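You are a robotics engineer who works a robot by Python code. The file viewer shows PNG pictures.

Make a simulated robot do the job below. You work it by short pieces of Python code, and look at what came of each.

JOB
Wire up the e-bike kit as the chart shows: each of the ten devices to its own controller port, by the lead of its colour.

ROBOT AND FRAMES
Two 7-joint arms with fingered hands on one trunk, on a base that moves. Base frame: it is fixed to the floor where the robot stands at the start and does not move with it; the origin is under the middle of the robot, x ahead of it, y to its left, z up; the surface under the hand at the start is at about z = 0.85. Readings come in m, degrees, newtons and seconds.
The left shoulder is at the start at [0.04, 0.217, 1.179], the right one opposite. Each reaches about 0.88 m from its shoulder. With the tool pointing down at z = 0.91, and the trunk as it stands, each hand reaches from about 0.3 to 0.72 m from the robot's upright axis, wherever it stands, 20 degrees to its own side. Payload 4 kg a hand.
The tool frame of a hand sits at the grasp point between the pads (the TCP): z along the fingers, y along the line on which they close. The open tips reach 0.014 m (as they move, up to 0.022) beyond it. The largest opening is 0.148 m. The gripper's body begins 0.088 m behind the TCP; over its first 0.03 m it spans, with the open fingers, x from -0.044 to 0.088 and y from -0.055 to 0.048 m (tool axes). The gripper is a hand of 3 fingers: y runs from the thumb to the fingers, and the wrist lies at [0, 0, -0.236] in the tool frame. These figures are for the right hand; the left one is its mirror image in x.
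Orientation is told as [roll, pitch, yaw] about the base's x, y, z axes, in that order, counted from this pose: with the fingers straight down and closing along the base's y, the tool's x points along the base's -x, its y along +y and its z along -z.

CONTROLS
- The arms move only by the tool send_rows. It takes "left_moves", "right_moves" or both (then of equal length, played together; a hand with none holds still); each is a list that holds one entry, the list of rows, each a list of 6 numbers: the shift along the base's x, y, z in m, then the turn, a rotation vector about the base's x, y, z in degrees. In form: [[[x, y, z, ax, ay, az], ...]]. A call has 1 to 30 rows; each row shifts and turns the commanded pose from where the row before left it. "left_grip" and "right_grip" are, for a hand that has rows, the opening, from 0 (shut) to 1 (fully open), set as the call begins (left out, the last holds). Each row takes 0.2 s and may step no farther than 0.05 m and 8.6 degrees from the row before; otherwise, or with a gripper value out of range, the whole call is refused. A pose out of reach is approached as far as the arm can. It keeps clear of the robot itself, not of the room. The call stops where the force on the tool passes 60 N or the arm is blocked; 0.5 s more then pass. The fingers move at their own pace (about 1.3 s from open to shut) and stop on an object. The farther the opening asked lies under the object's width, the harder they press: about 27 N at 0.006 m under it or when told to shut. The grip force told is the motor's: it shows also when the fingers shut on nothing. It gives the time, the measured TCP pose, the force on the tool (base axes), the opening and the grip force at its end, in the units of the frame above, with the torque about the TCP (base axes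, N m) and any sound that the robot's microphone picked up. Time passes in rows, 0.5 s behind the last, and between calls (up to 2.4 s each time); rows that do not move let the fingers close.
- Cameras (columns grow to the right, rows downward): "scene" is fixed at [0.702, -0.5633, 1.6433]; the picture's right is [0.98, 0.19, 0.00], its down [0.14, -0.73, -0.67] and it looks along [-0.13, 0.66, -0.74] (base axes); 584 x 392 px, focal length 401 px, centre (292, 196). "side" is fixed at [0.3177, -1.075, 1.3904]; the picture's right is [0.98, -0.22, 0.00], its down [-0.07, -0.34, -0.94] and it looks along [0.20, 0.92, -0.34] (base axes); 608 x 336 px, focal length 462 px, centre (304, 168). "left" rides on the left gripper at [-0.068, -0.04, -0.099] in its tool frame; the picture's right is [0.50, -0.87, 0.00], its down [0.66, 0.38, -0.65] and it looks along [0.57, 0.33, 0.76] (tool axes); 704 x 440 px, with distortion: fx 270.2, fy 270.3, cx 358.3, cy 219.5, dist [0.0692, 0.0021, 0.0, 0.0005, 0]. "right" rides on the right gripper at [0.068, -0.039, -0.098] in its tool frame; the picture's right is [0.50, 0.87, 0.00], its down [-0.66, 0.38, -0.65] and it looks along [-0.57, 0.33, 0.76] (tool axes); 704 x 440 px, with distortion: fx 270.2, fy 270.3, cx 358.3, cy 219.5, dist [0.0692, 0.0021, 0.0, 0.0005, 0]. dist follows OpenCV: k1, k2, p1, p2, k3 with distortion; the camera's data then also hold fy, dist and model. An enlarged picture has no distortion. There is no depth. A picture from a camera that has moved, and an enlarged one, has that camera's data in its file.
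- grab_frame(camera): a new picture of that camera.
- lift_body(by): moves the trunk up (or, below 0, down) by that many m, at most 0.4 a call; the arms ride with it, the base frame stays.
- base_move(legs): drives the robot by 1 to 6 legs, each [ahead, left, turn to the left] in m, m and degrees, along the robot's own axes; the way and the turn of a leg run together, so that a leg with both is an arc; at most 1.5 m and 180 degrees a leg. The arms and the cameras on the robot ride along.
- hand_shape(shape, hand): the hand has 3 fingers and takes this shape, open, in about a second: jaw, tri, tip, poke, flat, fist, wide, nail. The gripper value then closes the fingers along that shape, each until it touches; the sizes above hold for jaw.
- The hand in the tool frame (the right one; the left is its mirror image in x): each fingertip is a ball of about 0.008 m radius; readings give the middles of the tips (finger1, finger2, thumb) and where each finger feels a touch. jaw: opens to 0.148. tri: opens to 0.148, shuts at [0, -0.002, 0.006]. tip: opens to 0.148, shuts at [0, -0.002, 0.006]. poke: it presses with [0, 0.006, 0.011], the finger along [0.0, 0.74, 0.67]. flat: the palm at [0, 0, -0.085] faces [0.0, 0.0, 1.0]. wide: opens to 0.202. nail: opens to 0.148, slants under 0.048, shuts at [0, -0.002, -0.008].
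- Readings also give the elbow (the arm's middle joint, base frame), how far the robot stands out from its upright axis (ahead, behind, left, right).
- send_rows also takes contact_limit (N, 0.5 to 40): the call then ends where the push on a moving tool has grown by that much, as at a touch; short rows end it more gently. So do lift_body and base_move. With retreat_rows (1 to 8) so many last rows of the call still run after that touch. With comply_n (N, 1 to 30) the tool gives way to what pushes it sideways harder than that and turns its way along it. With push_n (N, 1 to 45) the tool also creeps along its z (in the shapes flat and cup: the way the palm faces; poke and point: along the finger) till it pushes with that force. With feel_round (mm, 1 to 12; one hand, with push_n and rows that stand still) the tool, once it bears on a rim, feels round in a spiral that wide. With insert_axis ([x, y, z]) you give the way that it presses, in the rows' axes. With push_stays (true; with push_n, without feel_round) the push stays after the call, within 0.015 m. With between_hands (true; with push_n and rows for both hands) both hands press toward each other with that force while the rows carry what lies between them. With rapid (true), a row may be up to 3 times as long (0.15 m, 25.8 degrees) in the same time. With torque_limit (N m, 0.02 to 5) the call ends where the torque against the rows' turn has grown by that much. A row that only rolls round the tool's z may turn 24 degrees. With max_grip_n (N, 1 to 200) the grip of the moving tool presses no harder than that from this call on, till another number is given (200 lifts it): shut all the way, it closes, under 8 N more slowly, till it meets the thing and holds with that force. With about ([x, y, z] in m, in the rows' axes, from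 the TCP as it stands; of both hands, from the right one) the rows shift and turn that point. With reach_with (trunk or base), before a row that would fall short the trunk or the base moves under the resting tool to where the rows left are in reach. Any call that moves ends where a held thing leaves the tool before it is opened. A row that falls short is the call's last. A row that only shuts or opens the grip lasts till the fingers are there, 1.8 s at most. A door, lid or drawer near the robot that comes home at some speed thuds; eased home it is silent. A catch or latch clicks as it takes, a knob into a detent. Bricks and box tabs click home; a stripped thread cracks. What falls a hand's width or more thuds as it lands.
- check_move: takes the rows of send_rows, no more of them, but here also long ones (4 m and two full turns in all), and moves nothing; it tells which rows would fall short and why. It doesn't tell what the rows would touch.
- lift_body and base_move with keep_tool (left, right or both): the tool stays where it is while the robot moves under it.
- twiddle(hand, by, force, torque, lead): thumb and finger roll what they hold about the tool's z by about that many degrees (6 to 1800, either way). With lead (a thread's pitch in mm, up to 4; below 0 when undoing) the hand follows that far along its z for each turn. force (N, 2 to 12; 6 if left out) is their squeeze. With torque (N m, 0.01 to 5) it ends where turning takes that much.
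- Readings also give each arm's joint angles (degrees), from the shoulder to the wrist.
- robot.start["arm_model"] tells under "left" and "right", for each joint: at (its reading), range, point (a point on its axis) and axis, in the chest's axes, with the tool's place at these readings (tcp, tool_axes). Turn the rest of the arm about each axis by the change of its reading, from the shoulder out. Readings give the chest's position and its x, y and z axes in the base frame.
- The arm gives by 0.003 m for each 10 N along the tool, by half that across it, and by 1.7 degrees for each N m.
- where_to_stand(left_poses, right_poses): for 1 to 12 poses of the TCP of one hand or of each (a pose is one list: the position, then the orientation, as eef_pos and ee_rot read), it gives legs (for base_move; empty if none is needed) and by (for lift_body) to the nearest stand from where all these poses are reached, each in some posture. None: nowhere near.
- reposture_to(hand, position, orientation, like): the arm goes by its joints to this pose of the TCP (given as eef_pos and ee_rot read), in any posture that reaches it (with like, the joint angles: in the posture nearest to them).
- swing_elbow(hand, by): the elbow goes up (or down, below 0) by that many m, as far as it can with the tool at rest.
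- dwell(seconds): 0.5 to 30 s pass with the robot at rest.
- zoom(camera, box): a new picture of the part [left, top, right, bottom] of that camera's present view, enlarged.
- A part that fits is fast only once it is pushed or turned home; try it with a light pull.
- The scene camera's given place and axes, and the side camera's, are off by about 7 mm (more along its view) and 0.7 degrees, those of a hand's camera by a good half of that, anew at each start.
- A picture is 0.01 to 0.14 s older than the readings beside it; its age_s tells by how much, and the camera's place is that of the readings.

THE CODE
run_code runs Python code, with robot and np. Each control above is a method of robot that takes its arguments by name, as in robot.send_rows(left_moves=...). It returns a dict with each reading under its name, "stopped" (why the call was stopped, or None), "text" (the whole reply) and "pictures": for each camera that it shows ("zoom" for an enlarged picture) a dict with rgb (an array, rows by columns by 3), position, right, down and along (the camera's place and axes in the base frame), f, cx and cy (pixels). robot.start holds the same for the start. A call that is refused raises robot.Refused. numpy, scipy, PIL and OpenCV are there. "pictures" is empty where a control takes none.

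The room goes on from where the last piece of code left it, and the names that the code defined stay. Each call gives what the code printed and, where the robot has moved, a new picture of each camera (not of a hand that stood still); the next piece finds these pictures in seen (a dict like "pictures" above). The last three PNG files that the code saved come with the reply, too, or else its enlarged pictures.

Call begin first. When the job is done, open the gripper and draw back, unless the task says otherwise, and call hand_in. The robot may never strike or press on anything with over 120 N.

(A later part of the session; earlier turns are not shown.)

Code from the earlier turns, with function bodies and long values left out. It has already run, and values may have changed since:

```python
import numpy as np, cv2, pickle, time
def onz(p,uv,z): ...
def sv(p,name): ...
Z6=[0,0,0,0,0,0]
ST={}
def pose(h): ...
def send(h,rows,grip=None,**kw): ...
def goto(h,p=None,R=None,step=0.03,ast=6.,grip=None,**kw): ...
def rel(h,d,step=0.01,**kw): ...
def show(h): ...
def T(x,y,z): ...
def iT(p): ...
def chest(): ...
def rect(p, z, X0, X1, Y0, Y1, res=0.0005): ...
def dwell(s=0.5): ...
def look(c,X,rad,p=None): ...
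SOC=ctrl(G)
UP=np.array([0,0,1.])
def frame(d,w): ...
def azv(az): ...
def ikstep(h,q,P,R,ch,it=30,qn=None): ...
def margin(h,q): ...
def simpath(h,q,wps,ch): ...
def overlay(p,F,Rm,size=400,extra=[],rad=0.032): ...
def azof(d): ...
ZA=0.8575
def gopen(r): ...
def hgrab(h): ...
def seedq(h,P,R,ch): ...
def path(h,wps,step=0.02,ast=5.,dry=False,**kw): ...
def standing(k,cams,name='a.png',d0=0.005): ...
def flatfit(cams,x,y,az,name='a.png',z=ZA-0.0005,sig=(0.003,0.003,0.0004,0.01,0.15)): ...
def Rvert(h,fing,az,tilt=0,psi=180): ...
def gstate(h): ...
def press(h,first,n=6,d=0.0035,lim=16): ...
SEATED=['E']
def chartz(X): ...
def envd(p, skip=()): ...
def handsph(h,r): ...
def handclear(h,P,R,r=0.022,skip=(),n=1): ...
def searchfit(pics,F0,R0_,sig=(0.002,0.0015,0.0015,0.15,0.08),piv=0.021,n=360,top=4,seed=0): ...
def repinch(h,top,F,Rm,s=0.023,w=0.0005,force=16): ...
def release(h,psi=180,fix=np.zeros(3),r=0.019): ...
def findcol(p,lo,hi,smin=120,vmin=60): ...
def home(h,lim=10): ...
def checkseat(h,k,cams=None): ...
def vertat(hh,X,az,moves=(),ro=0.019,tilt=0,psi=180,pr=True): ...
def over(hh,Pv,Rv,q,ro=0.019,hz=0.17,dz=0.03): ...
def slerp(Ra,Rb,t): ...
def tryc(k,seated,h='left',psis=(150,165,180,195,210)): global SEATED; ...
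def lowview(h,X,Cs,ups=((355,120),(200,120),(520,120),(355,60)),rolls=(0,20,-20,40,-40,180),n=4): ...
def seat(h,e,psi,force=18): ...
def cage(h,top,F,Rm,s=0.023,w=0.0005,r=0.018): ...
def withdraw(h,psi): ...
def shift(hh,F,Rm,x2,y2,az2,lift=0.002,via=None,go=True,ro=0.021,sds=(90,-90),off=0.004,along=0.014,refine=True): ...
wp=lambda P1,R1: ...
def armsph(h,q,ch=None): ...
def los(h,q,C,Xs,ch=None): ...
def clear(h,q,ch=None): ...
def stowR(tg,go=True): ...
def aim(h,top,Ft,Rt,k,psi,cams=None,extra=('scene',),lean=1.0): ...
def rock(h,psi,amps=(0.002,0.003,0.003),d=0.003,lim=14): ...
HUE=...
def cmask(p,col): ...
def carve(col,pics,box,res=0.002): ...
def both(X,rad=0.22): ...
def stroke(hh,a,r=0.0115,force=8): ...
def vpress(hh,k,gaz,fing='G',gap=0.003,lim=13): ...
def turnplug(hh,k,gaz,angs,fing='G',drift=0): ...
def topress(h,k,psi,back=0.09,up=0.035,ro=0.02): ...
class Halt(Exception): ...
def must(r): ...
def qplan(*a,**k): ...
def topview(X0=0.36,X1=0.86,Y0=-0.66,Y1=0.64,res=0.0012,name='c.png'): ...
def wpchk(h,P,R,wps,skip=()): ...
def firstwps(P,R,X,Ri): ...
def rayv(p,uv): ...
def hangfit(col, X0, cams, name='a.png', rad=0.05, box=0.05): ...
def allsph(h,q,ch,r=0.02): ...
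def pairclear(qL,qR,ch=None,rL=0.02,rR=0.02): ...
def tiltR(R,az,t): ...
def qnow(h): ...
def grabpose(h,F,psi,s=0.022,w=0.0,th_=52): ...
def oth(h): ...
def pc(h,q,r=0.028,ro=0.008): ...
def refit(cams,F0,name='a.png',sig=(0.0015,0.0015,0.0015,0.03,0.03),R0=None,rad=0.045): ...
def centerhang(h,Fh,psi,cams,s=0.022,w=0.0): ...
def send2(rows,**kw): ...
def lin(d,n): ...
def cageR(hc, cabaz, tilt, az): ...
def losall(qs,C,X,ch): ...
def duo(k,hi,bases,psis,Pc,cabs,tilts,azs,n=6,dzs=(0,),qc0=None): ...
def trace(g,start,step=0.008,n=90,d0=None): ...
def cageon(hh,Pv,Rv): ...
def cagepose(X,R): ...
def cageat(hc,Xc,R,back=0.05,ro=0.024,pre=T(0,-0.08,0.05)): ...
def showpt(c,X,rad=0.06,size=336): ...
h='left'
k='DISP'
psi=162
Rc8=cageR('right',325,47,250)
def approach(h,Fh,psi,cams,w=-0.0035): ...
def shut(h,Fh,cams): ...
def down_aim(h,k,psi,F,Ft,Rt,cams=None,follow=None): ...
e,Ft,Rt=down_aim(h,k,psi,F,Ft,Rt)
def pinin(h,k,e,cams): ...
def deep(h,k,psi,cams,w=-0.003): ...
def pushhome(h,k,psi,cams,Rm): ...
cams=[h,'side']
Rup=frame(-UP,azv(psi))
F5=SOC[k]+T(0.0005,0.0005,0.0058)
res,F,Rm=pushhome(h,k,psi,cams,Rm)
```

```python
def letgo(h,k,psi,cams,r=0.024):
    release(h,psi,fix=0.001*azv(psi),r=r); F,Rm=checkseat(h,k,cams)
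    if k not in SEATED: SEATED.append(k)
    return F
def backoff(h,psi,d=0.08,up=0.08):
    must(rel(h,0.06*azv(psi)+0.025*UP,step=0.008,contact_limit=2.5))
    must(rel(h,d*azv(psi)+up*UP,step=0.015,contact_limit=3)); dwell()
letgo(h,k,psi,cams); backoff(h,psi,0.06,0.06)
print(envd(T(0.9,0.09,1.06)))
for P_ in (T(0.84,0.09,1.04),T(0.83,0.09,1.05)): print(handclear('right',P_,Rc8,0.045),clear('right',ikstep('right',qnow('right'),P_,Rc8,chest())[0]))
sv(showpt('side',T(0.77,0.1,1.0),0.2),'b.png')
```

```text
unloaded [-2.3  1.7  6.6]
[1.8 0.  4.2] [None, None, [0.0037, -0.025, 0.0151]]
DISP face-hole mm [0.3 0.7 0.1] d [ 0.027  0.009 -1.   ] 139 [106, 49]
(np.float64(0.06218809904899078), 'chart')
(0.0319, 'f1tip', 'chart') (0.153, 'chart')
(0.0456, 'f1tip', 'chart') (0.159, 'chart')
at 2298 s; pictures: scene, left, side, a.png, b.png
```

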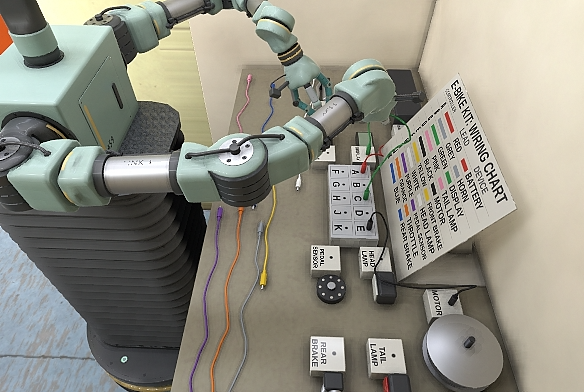

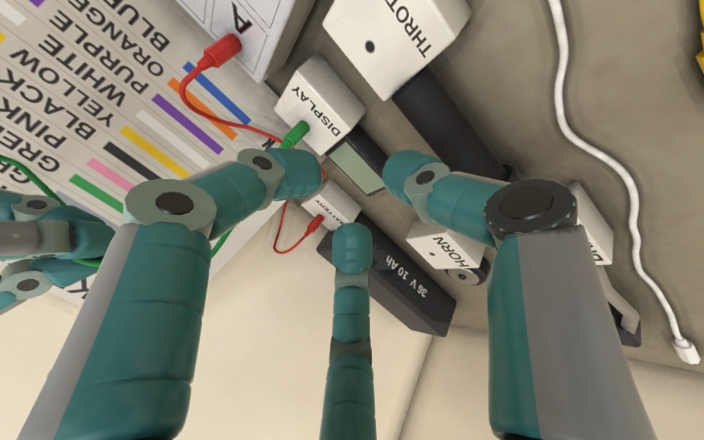

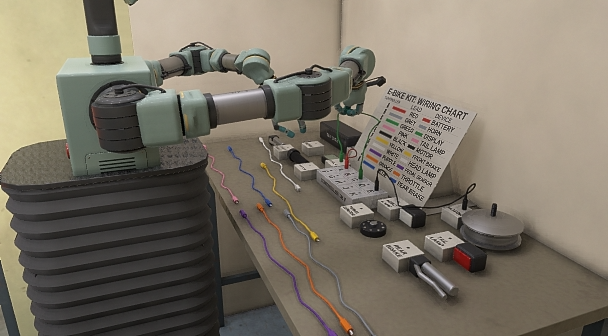

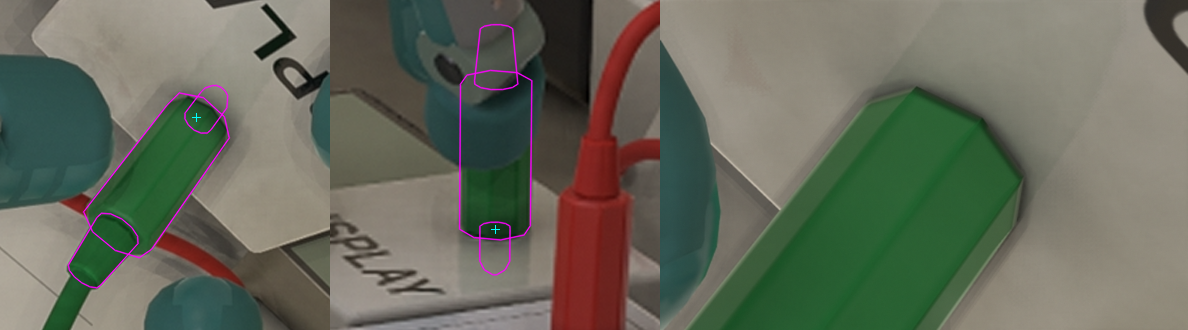

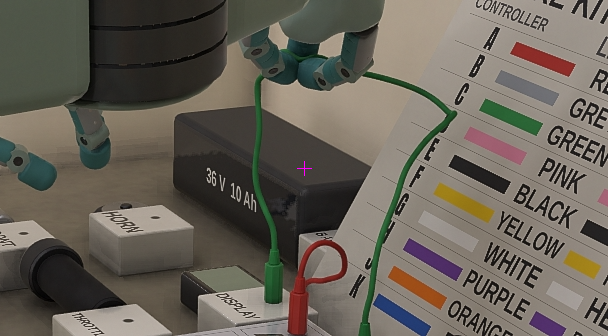

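```python
DT=SOC['DISP']+0.044*UP; P_=T(0.842,0.115,1.035); print(np.linalg.norm(P_-DT),np.linalg.norm(pose('right')[0]-DT))
must(path('right',[(P_,Rc8)],step=0.005,contact_limit=1.8)); dwell(2.0)
send('right',[Z6]*5,grip=gopen(0.045)); dwell(1.5)
sv(showpt('side',T(0.80,0.1,1.0),0.15),'b.png')
```

```text
0.1310207617135542 0.14576916087944422
sim [ 91.  -9. -82.  13. -78.  74. -63.] 0.0254 11 (0.153, 'chart')
NOT MOVED right hand would fall short: row 1 (row 1: the arm is stretched; short by 0.025 m and 0.0 degrees; no clear posture reaches the last pose from here; it does with the base 0.1 m ahead and 0.0 to the left; it does with the tool turned by [11.0, -20.0, -19.0] degrees about the base axes; with reach_with the robot looks for a place from which the rows are in reach)
right fingertips at the last pose, a
Traceback (most recent call last):
  File "code273", line 2, in <module>
    must(path('right',[(P_,Rc8)],step=0.005,contact_limit=1.8)); dwell(2.0)
    ~~~~^^^^^^^^^^^^^^^^^^^^^^^^^^^^^^^^^^^^^^^^^^^^^^^^^^^^^^^
  File "code202", line 5, in must
    if not ok: raise Halt()
               ^^^^^^^^^^^^
Halt
at 2298 s; pictures: scene, side
```

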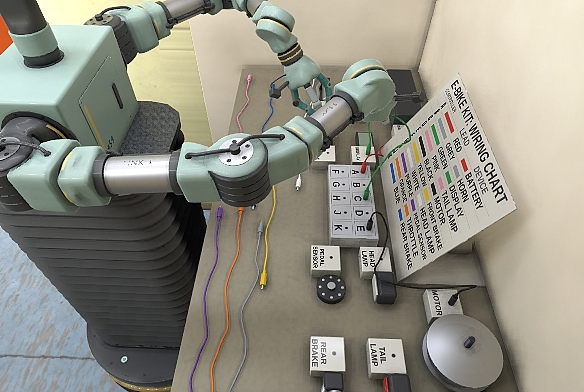

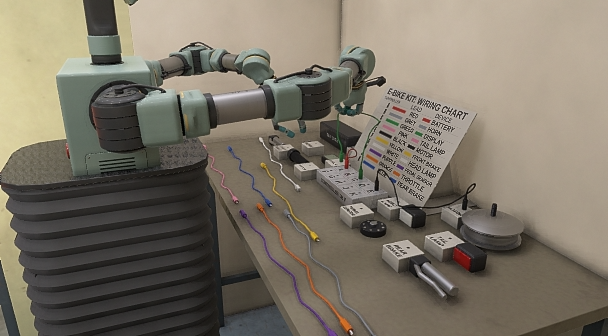

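```python
Rc9=cageR('right',295,48,212); P_=T(0.85,0.112,1.035); print(handclear('right',P_,Rc9,0.045),pc('right',ikstep('right',qnow('right'),P_,Rc9,chest())[0],0.045,0.024))
must(path('right',[(P_,Rc9)],step=0.005,ast=3,contact_limit=1.8)); dwell(2.0)
send('right',[Z6]*5,grip=gopen(0.045)); dwell(1.5)
sv(showpt('side',T(0.80,0.1,1.0),0.15),'b.png')
```

```text
(0.037, 'f1tip', 'chart') (0.122, 'f2k1', 'f2k2')
sim [  95.   -2.  -97.   49. -114.   50.   21.] 0.0 21 (0.168, 'cableC')
at 2308 s; pictures: scene, right, side, b.png
```

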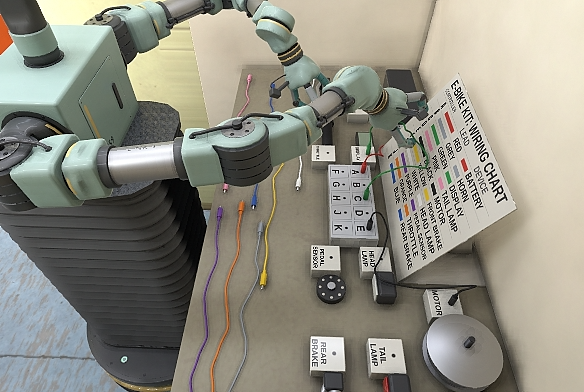

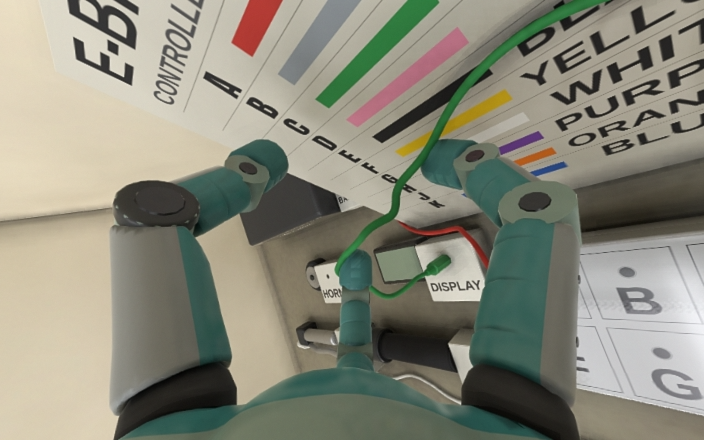

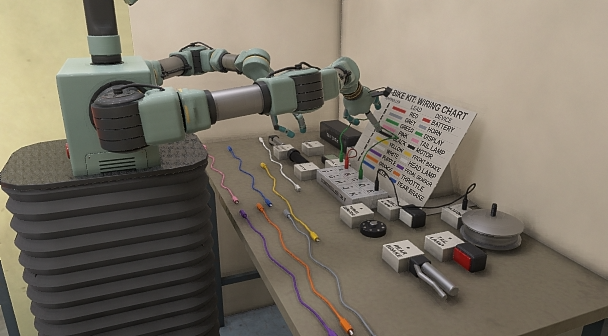

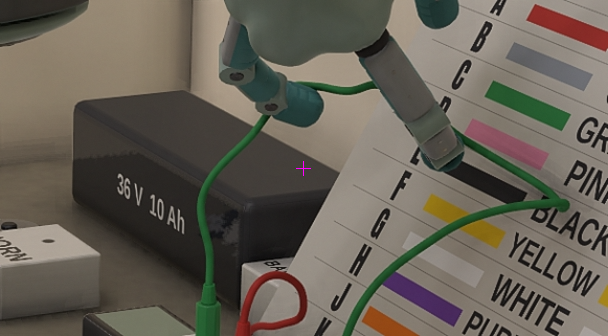

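```python
must(send('right',lin(0.015*azv(212)-0.004*UP,4),grip=gopen(0.062)))
must(rel('right',0.04*azv(212)+0.005*UP,step=0.005,contact_limit=1.8)); dwell(1.0)
sv(showpt('side',T(0.80,0.1,1.0),0.15),'b.png')
```

```text
at 2313 s; pictures: scene, right, side, b.png
```

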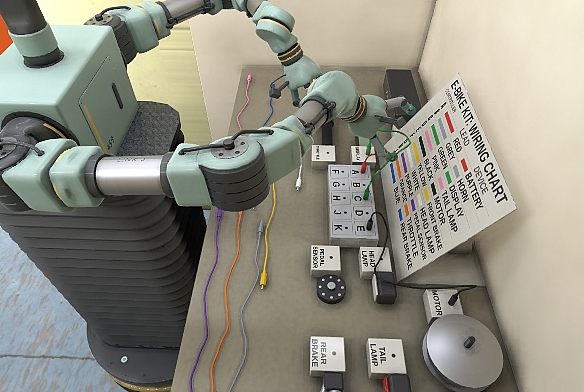

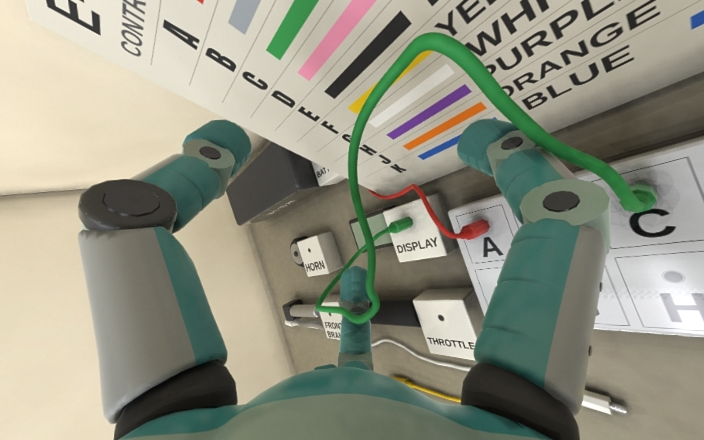

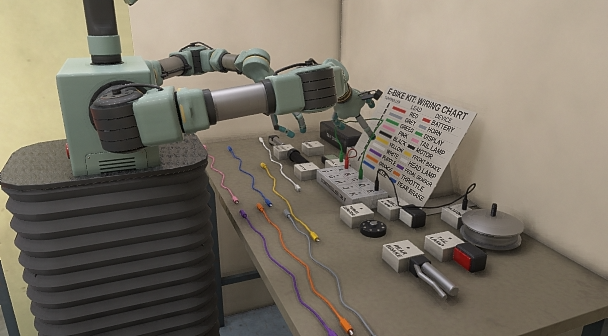

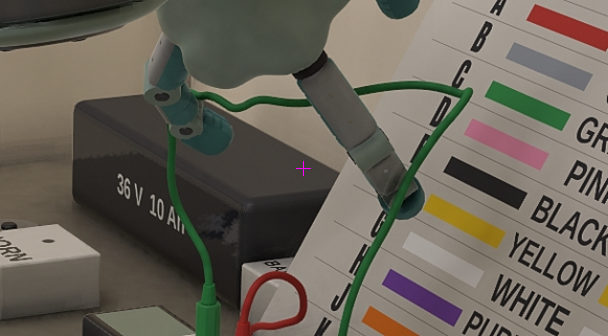

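```python
must(rel('right',0.05*azv(205)-0.0*UP,step=0.004,contact_limit=1.6)); dwell(1.5)
sv(np.hstack([showpt('side',T(0.76,0.08,1.0),0.15),showpt('left',T(0.77,0.08,1.02),0.13)]),'b.png')
```

```text
at 2318 s; pictures: scene, right, side, b.png
```

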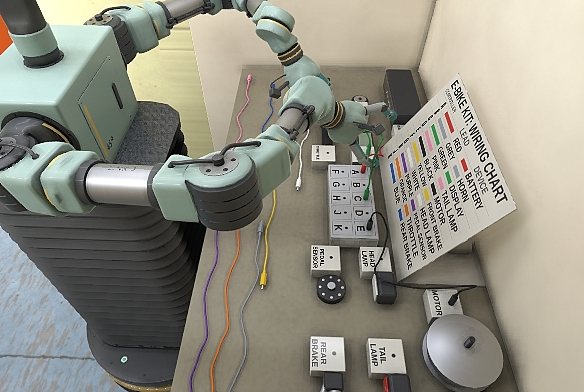

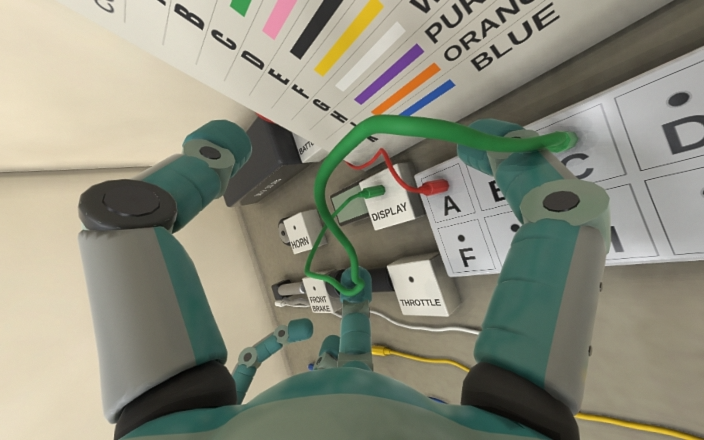

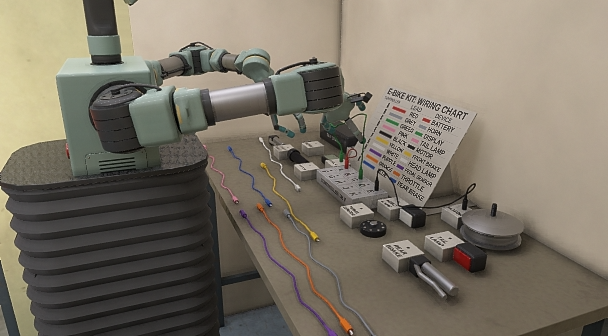

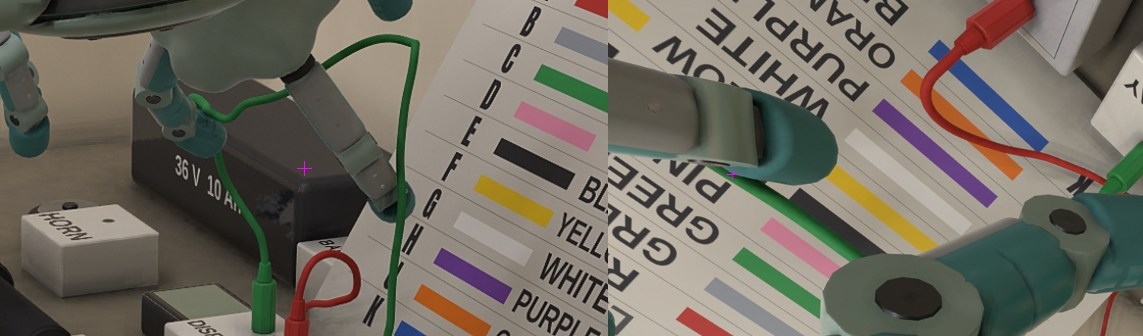

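```python
for x,r_ in ((0.85,0.062),(0.86,0.062),(0.87,0.05)):
    print(x,r_,handclear('right',T(x,0.115,1.03),Rc9,r_))
P_=T(0.858,0.115,1.03); assert handclear('right',P_,Rc9,0.064)[0]>0.012
must(path('right',[(P_,Rc9)],step=0.005,contact_limit=1.8)); dwell(3.0)
z1=showpt('side',T(0.80,0.1,1.0),0.15)
must(send('right',lin(0.09*azv(205),2)+[Z6]*2)); dwell(2.0)
sv(np.hstack([z1,showpt('side',T(0.80,0.1,1.0),0.15)]),'b.png')
```

```text
0.85 0.062 (0.0296, 'f1tip', 'chart')
0.86 0.062 (0.0209, 'f1tip', 'chart')
0.87 0.05 (0.0157, 'f1tip', 'chart')
sim [  94.   -4.  -97.   43. -112.   49.   17.] 0.0 19 (0.159, 'cableC')
at 2330 s; pictures: scene, right, side, b.png
```

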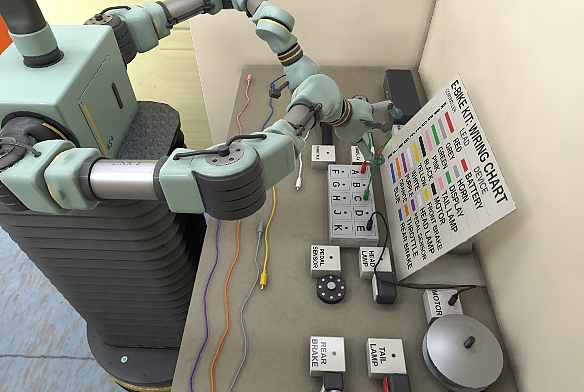

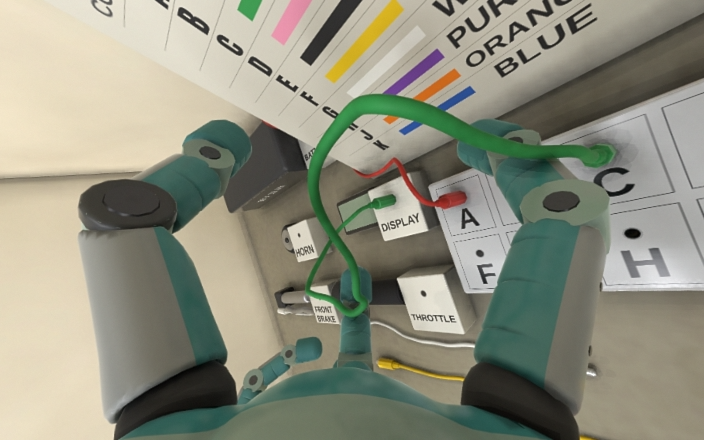

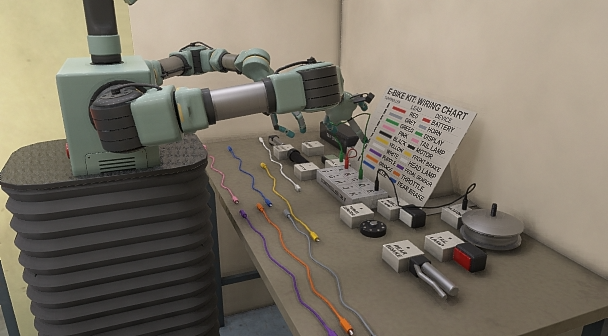

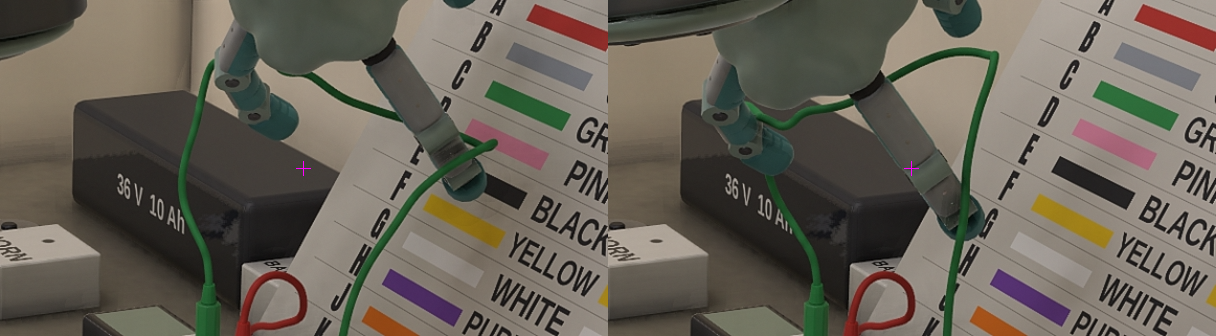

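```python
Rc10=cageR('right',295,24,212)
print(handclear('right',T(0.755,0.075,1.035),Rc10,0.08))
send('right',[Z6]*2,grip=1.0)
must(path('right',[(T(0.755,0.075,1.035),Rc10)],step=0.004,ast=2.5,contact_limit=1.8)); dwell(2.0)
sv(np.hstack([showpt('side',T(0.76,0.08,1.0),0.15),showpt('scene',T(0.76,0.08,1.0),0.15)]),'b.png')
```

```text
(0.0745, 'f1tip', 'plugC')
sim [ 105.   -0. -105.   58. -100.   75.   12.] 0.0 23 (0.228, 'cableC')
at 2337 s; pictures: scene, right, side, b.png
```

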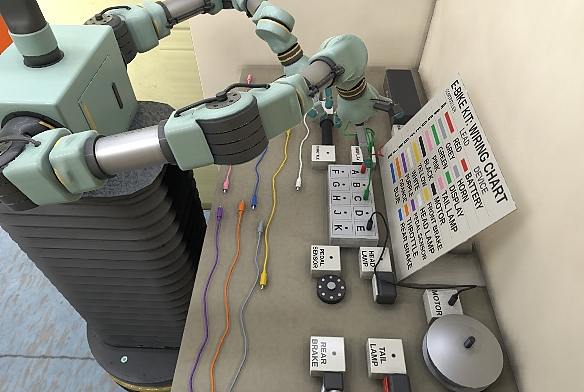

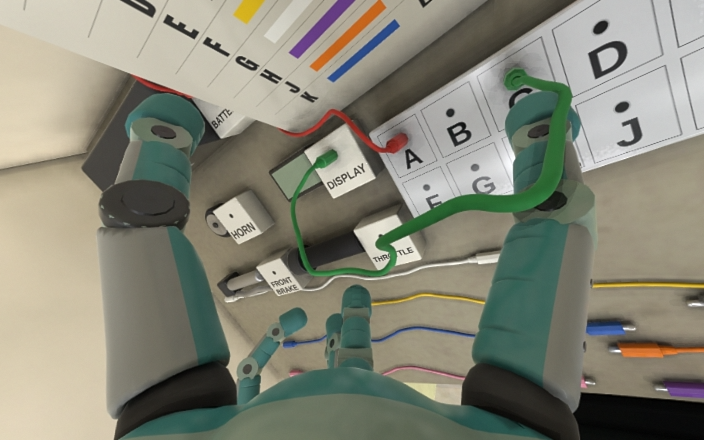

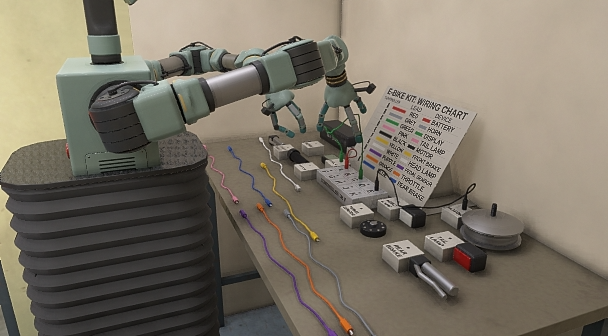

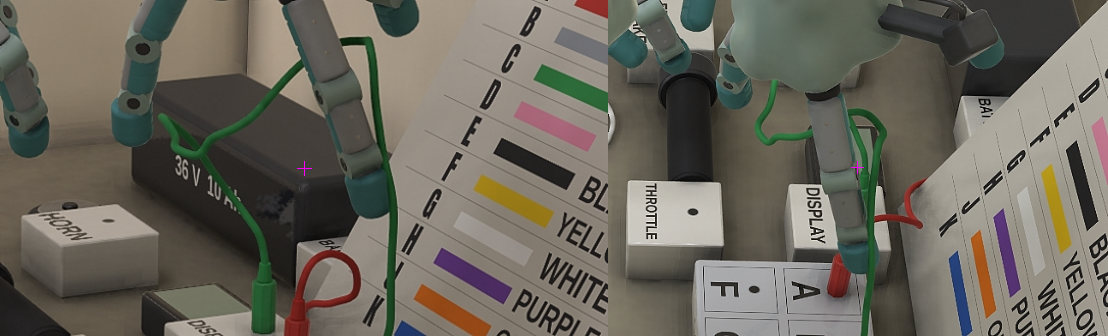

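```python
must(rel('right',-0.11*Rc10[:,2],step=0.005,contact_limit=1.8)); dwell(4.0)
sv(np.hstack([showpt('side',T(0.74,0.08,0.97),0.17),showpt('scene',T(0.74,0.08,0.97),0.17)]),'b.png')
```

```text
at 2346 s; pictures: scene, right, side, b.png
```

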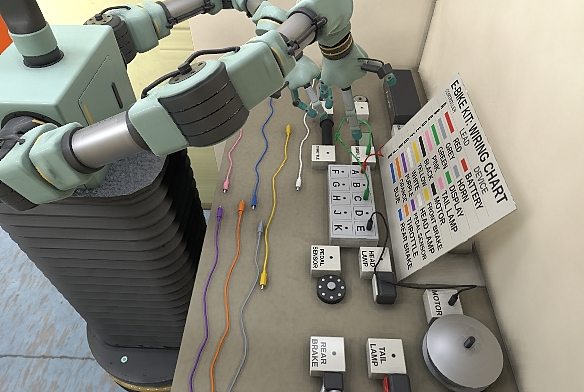

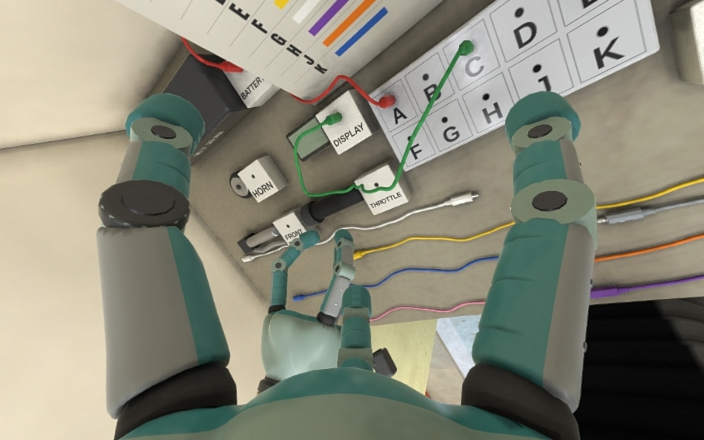

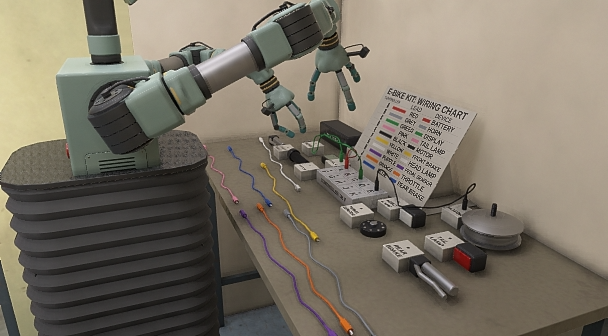

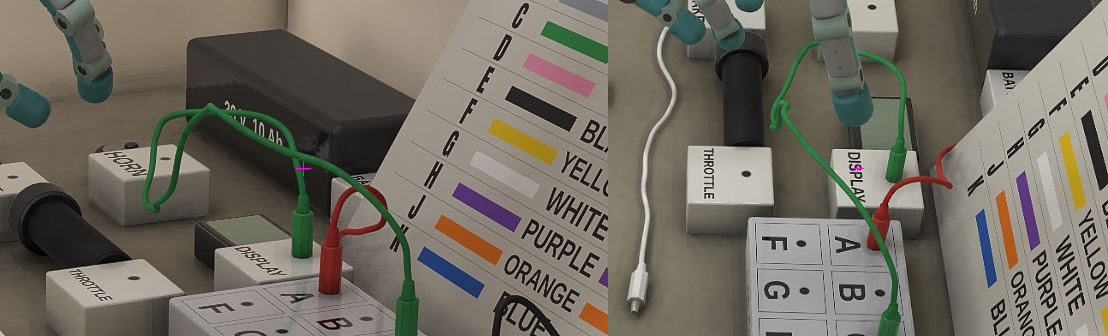

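```python
send('right',[Z6],grip=gopen(0.024))
qR0=np.array([96,3,-82,46,-88,68,-34.])
print('HORN'); o=duo('HORN','left',[(0.1,by,hd) for by in (0.0,0.06,0.12,0.18) for hd in (-10,0,10)],(165,180,195),T(0.78,0.27,1.04),(290,320),(50,60),(235,255),n=6,qc0=qR0)
print('B'); o=duo('B','left',[(0.1,by,hd) for by in (-0.05,0.0,0.06) for hd in (-10,0)],(165,180),T(0.76,0.08,1.22),(270,300),(50,),(210,240),n=4,qc0=qR0)
```

```text
HORN
51.1 (0.1, 0.06, 10) 0 180 (290, 50, 255) [92, 30, -111, 75, -125, 48, -141] [87, 7, -81, 48, -88, 58, 7] (0.055, 'wall') (0.157, 'cableA') (0.068, 'f2base', 'f2tip') (0.02, 'lf2k1') (0.0007, 'Ttip', 'HORN')
47.6 (0.1, 0.06, 0) 0 180 (290, 60, 235) [94, 45, -114, 87, -133, 50, -133] [86, 0, -88, 59, -111, 34, 36] (0.032, 'wall') (0.145, 'cableA') (0.065, 'f2base', 'f2k1') (0.02, 'lf2k1') (0.0007, 'Ttip', 'HORN')
46.9 (0.1, 0.06, 10) 0 195 (320, 50, 255) [94, 25, -115, 75, -134, 58, -122] [87, 7, -81, 48, -88, 58, -22] (0.081, 'wall') (0.157, 'cableA') (0.054, 'palm', 'f2k1') (0.021, 'lTk1') (0.0007, 'Ttip', 'HORN')
46.9 (0.1, 0.12, 10) 0 195 (320, 50, 255) [95, 19, -117, 76, -136, 61, -115] [87, 16, -81, 59, -88, 58, -21] (0.058, 'wall') (0.157, 'cableA') (0.054, 'palm', 'f2k1') (0.021, 'lTk1') (0.0007, 'Ttip', 'HORN')
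46.9 (0.1, 0.18, 10) 0 195 (320, 50, 255) [95, 11, -118, 75, -136, 64, -111] [86, 25, -80, 65, -87, 60, -23] (0.041, 'wall') (0.157, 'cableA') (0.054, 'palm', 'f2k1') (0.021, 'lTk1') (0.0007, 'Ttip', 'HORN')
46.7 (0.1, 0.0, 10) 0 180 (290, 50, 235) [94, 33, -116, 70, -113, 41, -150] [92, 0, -92, 53, -108, 46, 36] (0.097, 'wall') (0.172, 'cableA') (0.065, 'f2base', 'f2k1') (0.02, 'lf2k1') (0.0007, 'Ttip', 'HORN')
B
52.1 (0.1, -0.05, 0) 0 165 (270, 50, 210) [97, 25, -116, 92, -138, 54, -122] [115, 2, -96, 68, -114, 65, 57] (0.125, 'cableA') (0.317, 'table') (0.093, 'arm', 'f1k2') (0.017, 'lf2k1') (0.0011, 'Ttip', 'ctrl')
52.1 (0.1, 0.0, 0) 0 165 (270, 50, 210) [97, 18, -117, 89, -137, 56, -118] [115, 9, -95, 75, -115, 65, 56] (0.125, 'cableA') (0.317, 'table') (0.093, 'arm', 'f1k2') (0.017, 'lf2k1') (0.0011, 'Ttip', 'ctrl')
52.1 (0.1, 0.06, 0) 0 165 (270, 50, 210) [96, 9, -117, 83, -136, 57, -117] [115, 18, -95, 82, -115, 65, 54] (0.125, 'cableA') (0.314, 'table') (0.093, 'arm', 'f1k2') (0.017, 'lf2k1') (0.0011, 'Ttip', 'ctrl')
52.1 (0.1, 0.06, 0) 0 180 (270, 50, 210) [98, 3, -119, 79, -137, 67, -105] [115, 18, -95, 82, -115, 65, 54] (0.134, 'cableC') (0.314, 'table') (0.089, 'arm', 'f1k2') (0.019, 'lf2k1') (0.0011, 'Ttip', 'ctrl')
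at 2349 s; pictures: scene, right, side
```

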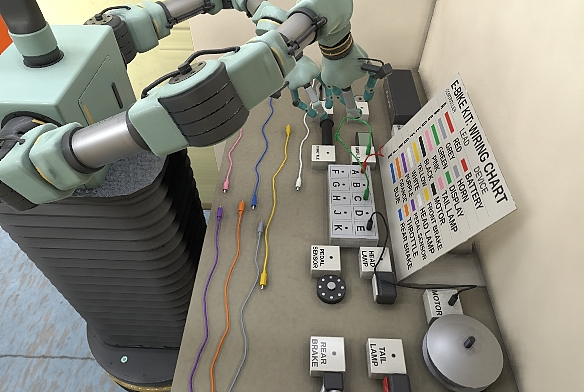

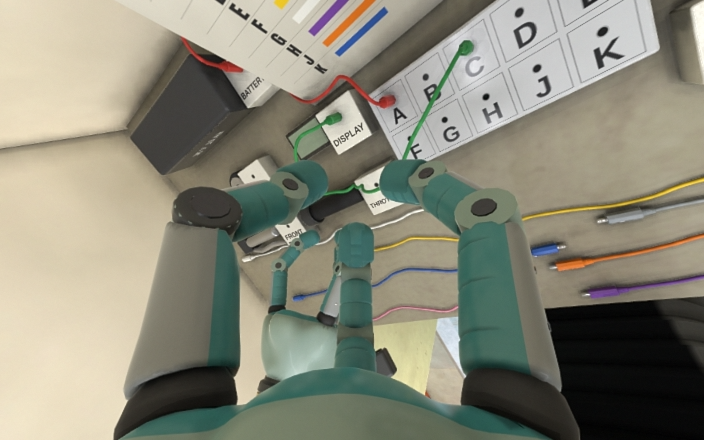

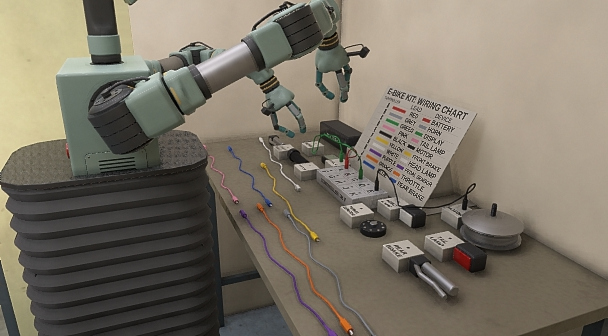

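```python
Rs=cageR('right',275,25,250)
must(path('right',[(T(0.62,-0.08,1.17),slerp(pose('right')[1],Rs,0.5)),(T(0.56,-0.33,1.12),Rs)],step=0.03)); dwell(); show('right')
F,Rm=flatfit(['scene','right'],0.507,-0.0655,87)
sv(rect(look('scene',T(0.5,-0.05,0.86),0.16),ZA,0.38,0.62,-0.25,0.12,0.0005),'b.png')
print(HUE)
```

```text
sim [ 120.   67. -100.   99.  -93.  102.   -3.] 0.0 36 (0.3, 'table')
right p [0.6066, -0.2368, 1.1187] rpy [-11.0, -22.6, 106.5] F [-1.0, 0.6, -0.2] gap 0.0319 gf 0.1 q [121.4, 67.3, -101.7, 99.6, -92.2, 102.2, -2.6] elb [0.3668, -0.4878, 1.2561]
flat [ 0.5062 -0.0643  0.857 ] 87.3 96 [31, 104]
{'green': (50, 72, 110, 40), 'red': (172, 6, 130, 50), 'yellow': (18, 32, 130, 90), 'orange': (7, 17, 140, 90), 'blue': (103, 120, 130, 50), 'purple': (128, 148, 110, 40), 'pink': (160, 176, 50, 100)}
at 2355 s; pictures: scene, right, side, a.png, b.png
```

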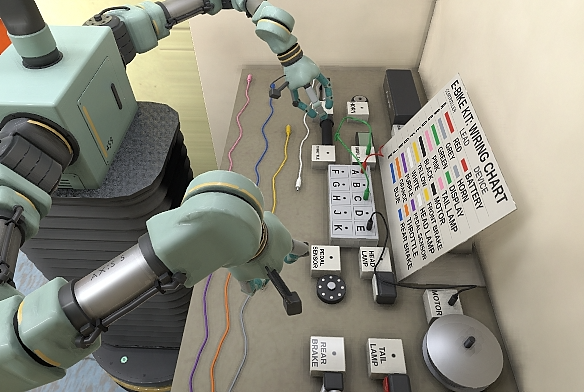

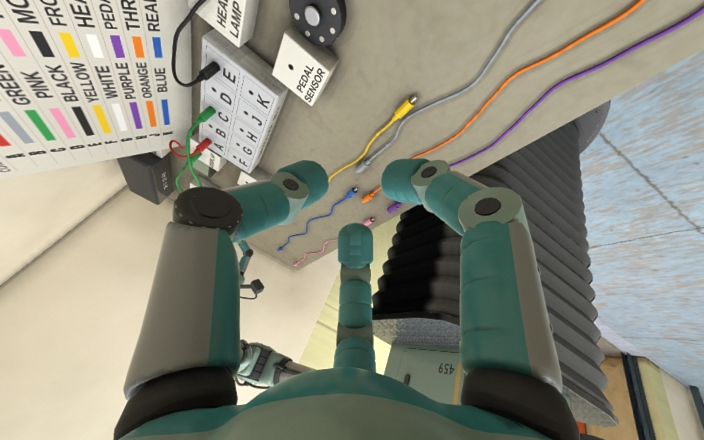

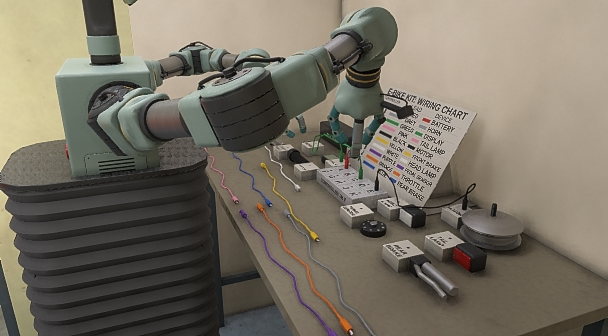

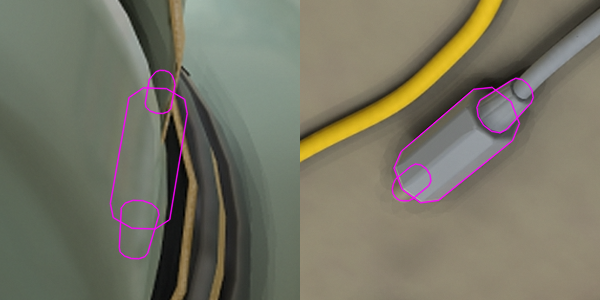

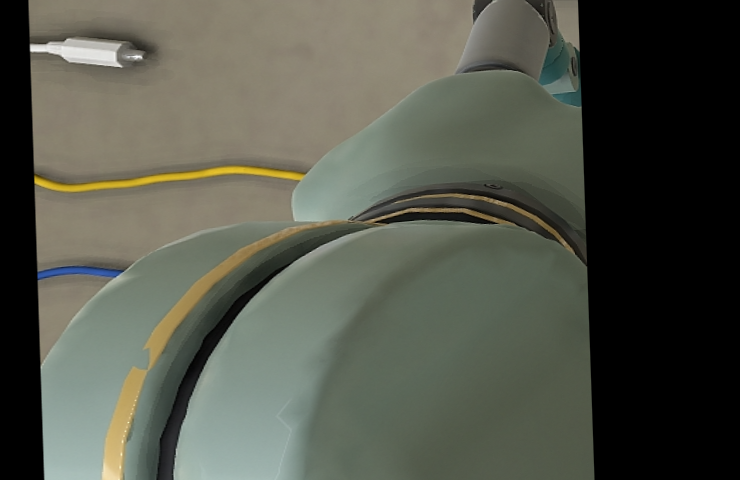

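```python
pr=look('right',T(0.52,-0.03,0.853),0.12); m=cmask(pr,'yellow'); ys,xs=np.nonzero(m)
pts=np.array([iT(onz(pr,(x,y),0.8535)) for x,y in list(zip(xs,ys))[::15]])
for y in (-0.12,-0.09,-0.06,-0.03,0.0): 
    s_=pts[np.abs(pts[:,1]-y)<0.005]; print(y,s_[:,0].mean().round(4) if len(s_) else None)
def dragcable(hh,X,az,d,ro=0.012):
    Pv,Rv,q=vertat(hh,X+0.006*UP,az,moves=[d],ro=ro); Pv=X*np.array([1,1,0])+(Pv[2])*UP
    over(hh,Pv,Rv,q,ro=ro,dz=0.02)
    r=rel(hh,[0,0,-0.026],step=0.002,contact_limit=2.5); print(pose(hh)[0][2],r.get(hh+'_touch'))
    send(hh,[Z6]*3,grip=gopen(0.0085),max_grip_n=6)
    must(rel(hh,d,step=0.006)); send(hh,[Z6]*2,grip=gopen(0.013)); rel(hh,[0,0,0.05],step=0.01); dwell()
must(rel('left',T(-0.05,-0.02,0.05),step=0.02,contact_limit=3))
dragcable('left',T(0.531,-0.03,0.8535),90,T(0.04,-0.012,0))
```

```text
-0.12 0.5225
-0.09 0.5193
-0.06 0.5237
-0.03 0.5304
0.0 0.5339
('T', 90, (0.0574, 'f2k2', 'PED')) [  88.    9. -101.   98. -122.   95. -119.] (0.172, 'table')
sim [  92.    9. -101.  100. -119.   94. -118.] 0.0 32 (0.197, 'table')
STOPPED: stopped in row 12 (left hand): the force on the tool changed by as much as was asked; the commanded pose now lies on the row's line, as far along as the tool got
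0.8659 None
at 2375 s; pictures: scene, left, side, 3202_zoom.png
```

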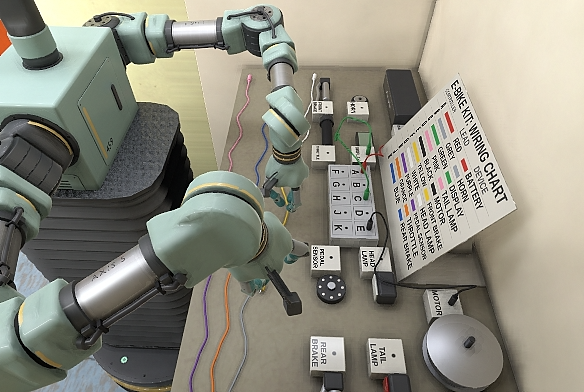

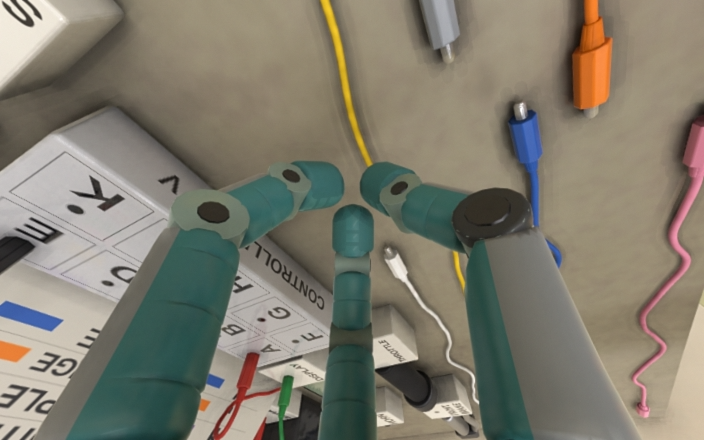

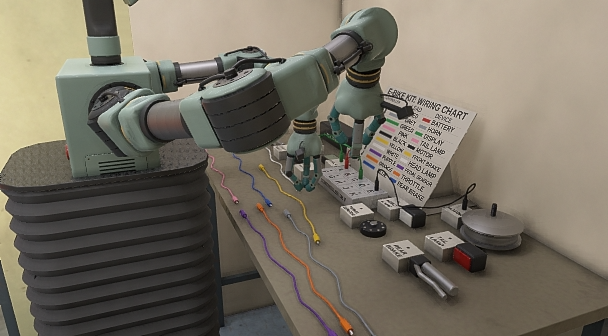

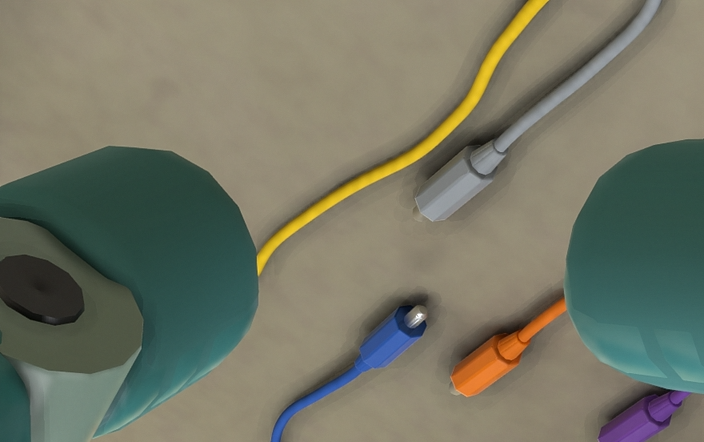

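```python
def vgrip(hh,F,Rm,moves=(),ro=0.021,sds=(90,-90),fings='TFG',off=0.004,along=0.014,force=8,camaway=None):
    Cc=F-along*Rm[:,0]; az0=azof(Rm[:,0]); c=[]
    for sd in sds:
        for fing in fings:
            az=az0+sd; Rv=Rvert(hh,fing,az); Pv=Cc+0.0085*UP-off*azv(az); q=seedq(hh,Pv,Rv,chest())
            if q is None: continue
            o,w,mm,_=simpath(hh,q,[(Pv+m,Rv) for m in moves] or [(Pv,Rv)],chest())
            if w>0.002 or min(clear(hh,x)[0] for x in list(o)+[q])<0.03: continue
            hc=handclear(hh,Pv,Rv,ro); cam=Rv@handsph(hh,0.02)[-1][0]
            c.append((min(hc[0],0.012)*2000+min(mm,margin(hh,q),25)-abs(q[6]-ST[hh+'_joint angles'][6])*0.02+(0 if camaway is None else 150*cam@camaway),fing,sd,hc,Pv,Rv,q))
    b=max(c,key=lambda t:t[0]); print(b[1:4],b[6].round(0),clear(hh,b[6]),pc(hh,b[6],0.021,0.024)); Pv,Rv,q=b[4:]
    assert b[3][0]>-0.0015 and pc(hh,q,0.021,0.024)[0]>0.03
    over(hh,Pv,Rv,q,ro,dz=0.025,hz=0.12)
    p,Pc,Rc=hgrab(hh); pz=look(hh,Cc,0.05,p)
    F2,Rm2,x,sc,n=searchfit([pz],F,Rm,sig=(0.001,0.0015,0.0003,0.01,0.03),piv=0.014,n=120,top=2)
    d=(F2-along*Rm2[:,0]-Cc)-(Pc-pose(hh)[0]); d[2]=0; print('refine',(iT(d)*1000).round(1),n); sv(overlay(pz,F2,Rm2,300),'b.png')
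    if np.linalg.norm(d)<0.004 and n[0]>40: Pv=Pv+d
    r=goto(hh,Pv+0.012*UP,Rv,step=0.004,contact_limit=2.5)
    r=rel(hh,[0,0,-0.018],step=0.002,contact_limit=2.5); print(pose(hh)[0][2]-Pv[2],r.get(hh+'_touch'))
    if pose(hh)[0][2]>Pv[2]+0.0028: print('stopped high'); raise Halt()
    send(hh,[[0,0,-0.001,0,0,0]]*2)
    r=send(hh,[Z6]*5,grip=gopen(0.011),max_grip_n=force); gstate(hh)
    rel(hh,[0,0,0.012],step=0.006); gstate(hh)
F,Rm=flatfit(['left','right'],0.5062,-0.0643,87.3)
vgrip('left',F,Rm,moves=[T(0.04,0.11,0.12)],camaway=azv(90))
for i in range(2): dwell(4.0); gstate('left')
```

```text
flat [ 0.5069 -0.0661  0.8573] 86.0 99 [91, 57]
('T', -90, (0.0859, 'Tk2', 'PED')) [  83.    3.  -95.   98. -130.  104.   59.] (0.17, 'table') (0.16, 'arm', 'f2k1')
sim [  87.    3.  -95.   98. -126.  103.   60.] 0.0 26 (0.196, 'table')
refine [ 0.6 -0.   0. ] [109]
STOPPED: stopped in row 8 (left hand): the force on the tool changed by as much as was asked; the commanded pose now lies on the row's line, as far along as the tool got
-0.000616852362019249 [[-0.0152, 0.014, 0.0149], [0.017, 0.0101, 0.0166], None]
2391.3 gf 5.5 gap 0.0206 [[-0.0111, 0.0068, 0.0026], [0.0118, 0.0086, 0.0051], [-0.0002, -0.0167, 0.005]] [[-0.0093, 0.0011, 0.0067], [0.0101, 0.003, 0.0062], [-0.0003, -0.0109, 0.0058]]
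2392.2 gf 5.6 gap 0.0204 [[-0.0119, 0.0069, 0.0037], [0.0131, 0.0071, 0.0056], [-0.0002, -0.0167, 0.005]] [[-0.0109, 0.001, 0.0059], [0.0105, 0.0023, 0.0071], [-0.0004, -0.0106, 0.0061]]
2396.2 gf 4.9 gap 0.0204 [[-0.0119, 0.0069, 0.0037], [0.0131, 0.0071, 0.0056], [-0.0002, -0.0167, 0.005]] [[-0.0113, 0.0011, 0.006], [0.011, 0.0019, 0.0074], [0.0005, -0.0105, 0.006]]
2400.2 gf 5.8 gap 0.0205 [[-0.0125, 0.005, 0.0031], [0.0128, 0.0075, 0.0054], [-0.0002, -0.0167, 0.005]] [[-0.0123, -0.0003, 0.0061], [0.0098, 0.0018, 0.0057], [0.0, -0.012, 0.0055]]
at 2400 s; pictures: scene, left, side, a.png, b.png
```

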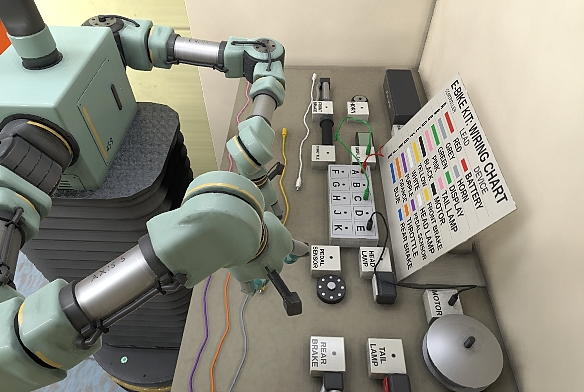

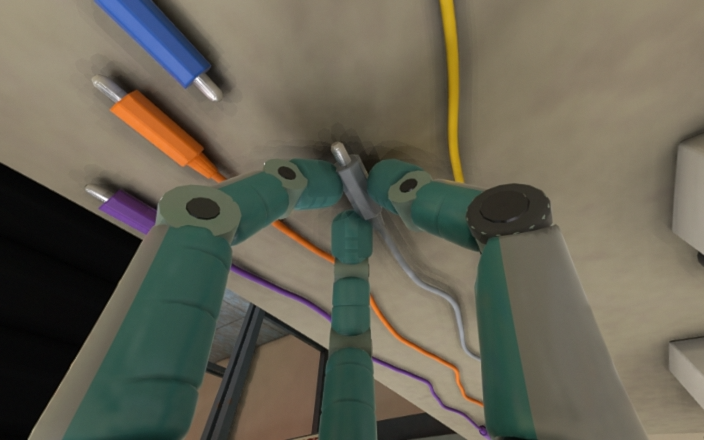

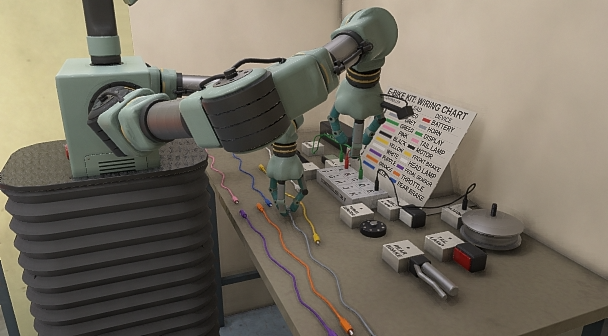

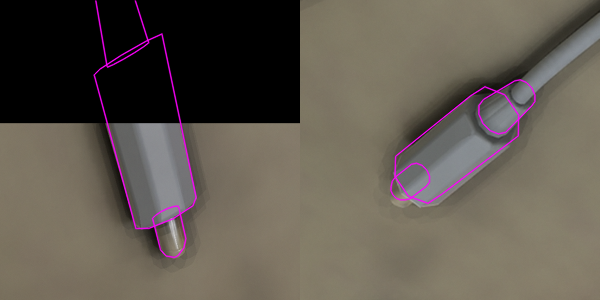

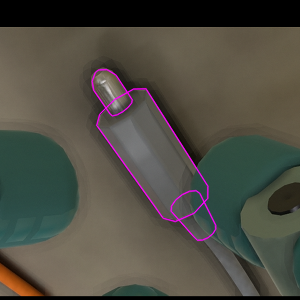

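```python
_cm0=cmask
def cmask(p,col):
    if col in HUE: return _cm0(p,col)
    im=cv2.GaussianBlur(np.ascontiguousarray(p['rgb']),(3,3),0); hsv=cv2.cvtColor(im,cv2.COLOR_RGB2HSV); f=im.astype(float)+1
    if col=='grey': m=(f[...,2]/f[...,0]>0.96)&(hsv[...,1]<50)&(hsv[...,2]>55)&(hsv[...,2]<200)
    else: m=(hsv[...,1]<40)&(hsv[...,2]>160)
    return cv2.dilate(m.astype(np.uint8),np.ones((3,3)))>0
P,R=pose('left')
must(path('left',[(P+T(0.005,0.01,0.04),R),(T(0.55,0.05,1.0),R)],step=0.01,contact_limit=3)); dwell(1.0); gstate('left')
zs=look('side',T(0.53,-0.15,0.92),0.2); pr=look('right',T(0.53,-0.15,0.92),0.2)
g=carve('grey',[zs,pr],[(0.46,0.60),(-0.4,0.03),(0.85,1.02)],0.0015)
for y in np.arange(0.0,-0.36,-0.03):
    s_=g[np.abs(g[:,1]-y)<0.003]
    if len(s_): print(len(s_),np.median(s_,0).round(3),s_.std(0).round(3))
sv(np.hstack([zs['rgb'],pr['rgb'][50:386]]),'a.png')
```

```text
sim [ 101.   22.  -93.  104. -114.  107.   44.] 0.0 26 (0.216, 'table')
2409.8 gf 5.5 gap 0.0205 [[-0.0125, 0.005, 0.0031], [0.0131, 0.0082, 0.0056], [-0.0002, -0.0167, 0.005]] [[-0.0116, 0.0006, 0.0065], [0.0102, 0.0025, 0.0061], [-0.0002, -0.0116, 0.0065]]
434 [0.556 0.001 0.947] [0.032 0.002 0.043]
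345 [ 0.543 -0.029  0.964] [0.02  0.002 0.034]
113 [ 0.543 -0.059  0.967] [0.009 0.002 0.034]
179 [ 0.538 -0.089  0.943] [0.008 0.002 0.022]
166 [ 0.525 -0.12   0.923] [0.005 0.002 0.032]
176 [ 0.517 -0.149  0.964] [0.013 0.002 0.04 ]
95 [ 0.523 -0.181  0.892] [0.011 0.002 0.024]
102 [ 0.528 -0.209  0.882] [0.019 0.002 0.049]
158 [ 0.482 -0.241  0.956] [0.021 0.002 0.052]
117 [ 0.513 -0.269  0.871] [0.025 0.002 0.065]
100 [ 0.555 -0.301  1.009] [0.025 0.002 0.012]
71 [ 0.552 -0.331  1.01 ] [0.002 0.002 0.004]
at 2410 s; pictures: scene, left, side, a.png
```

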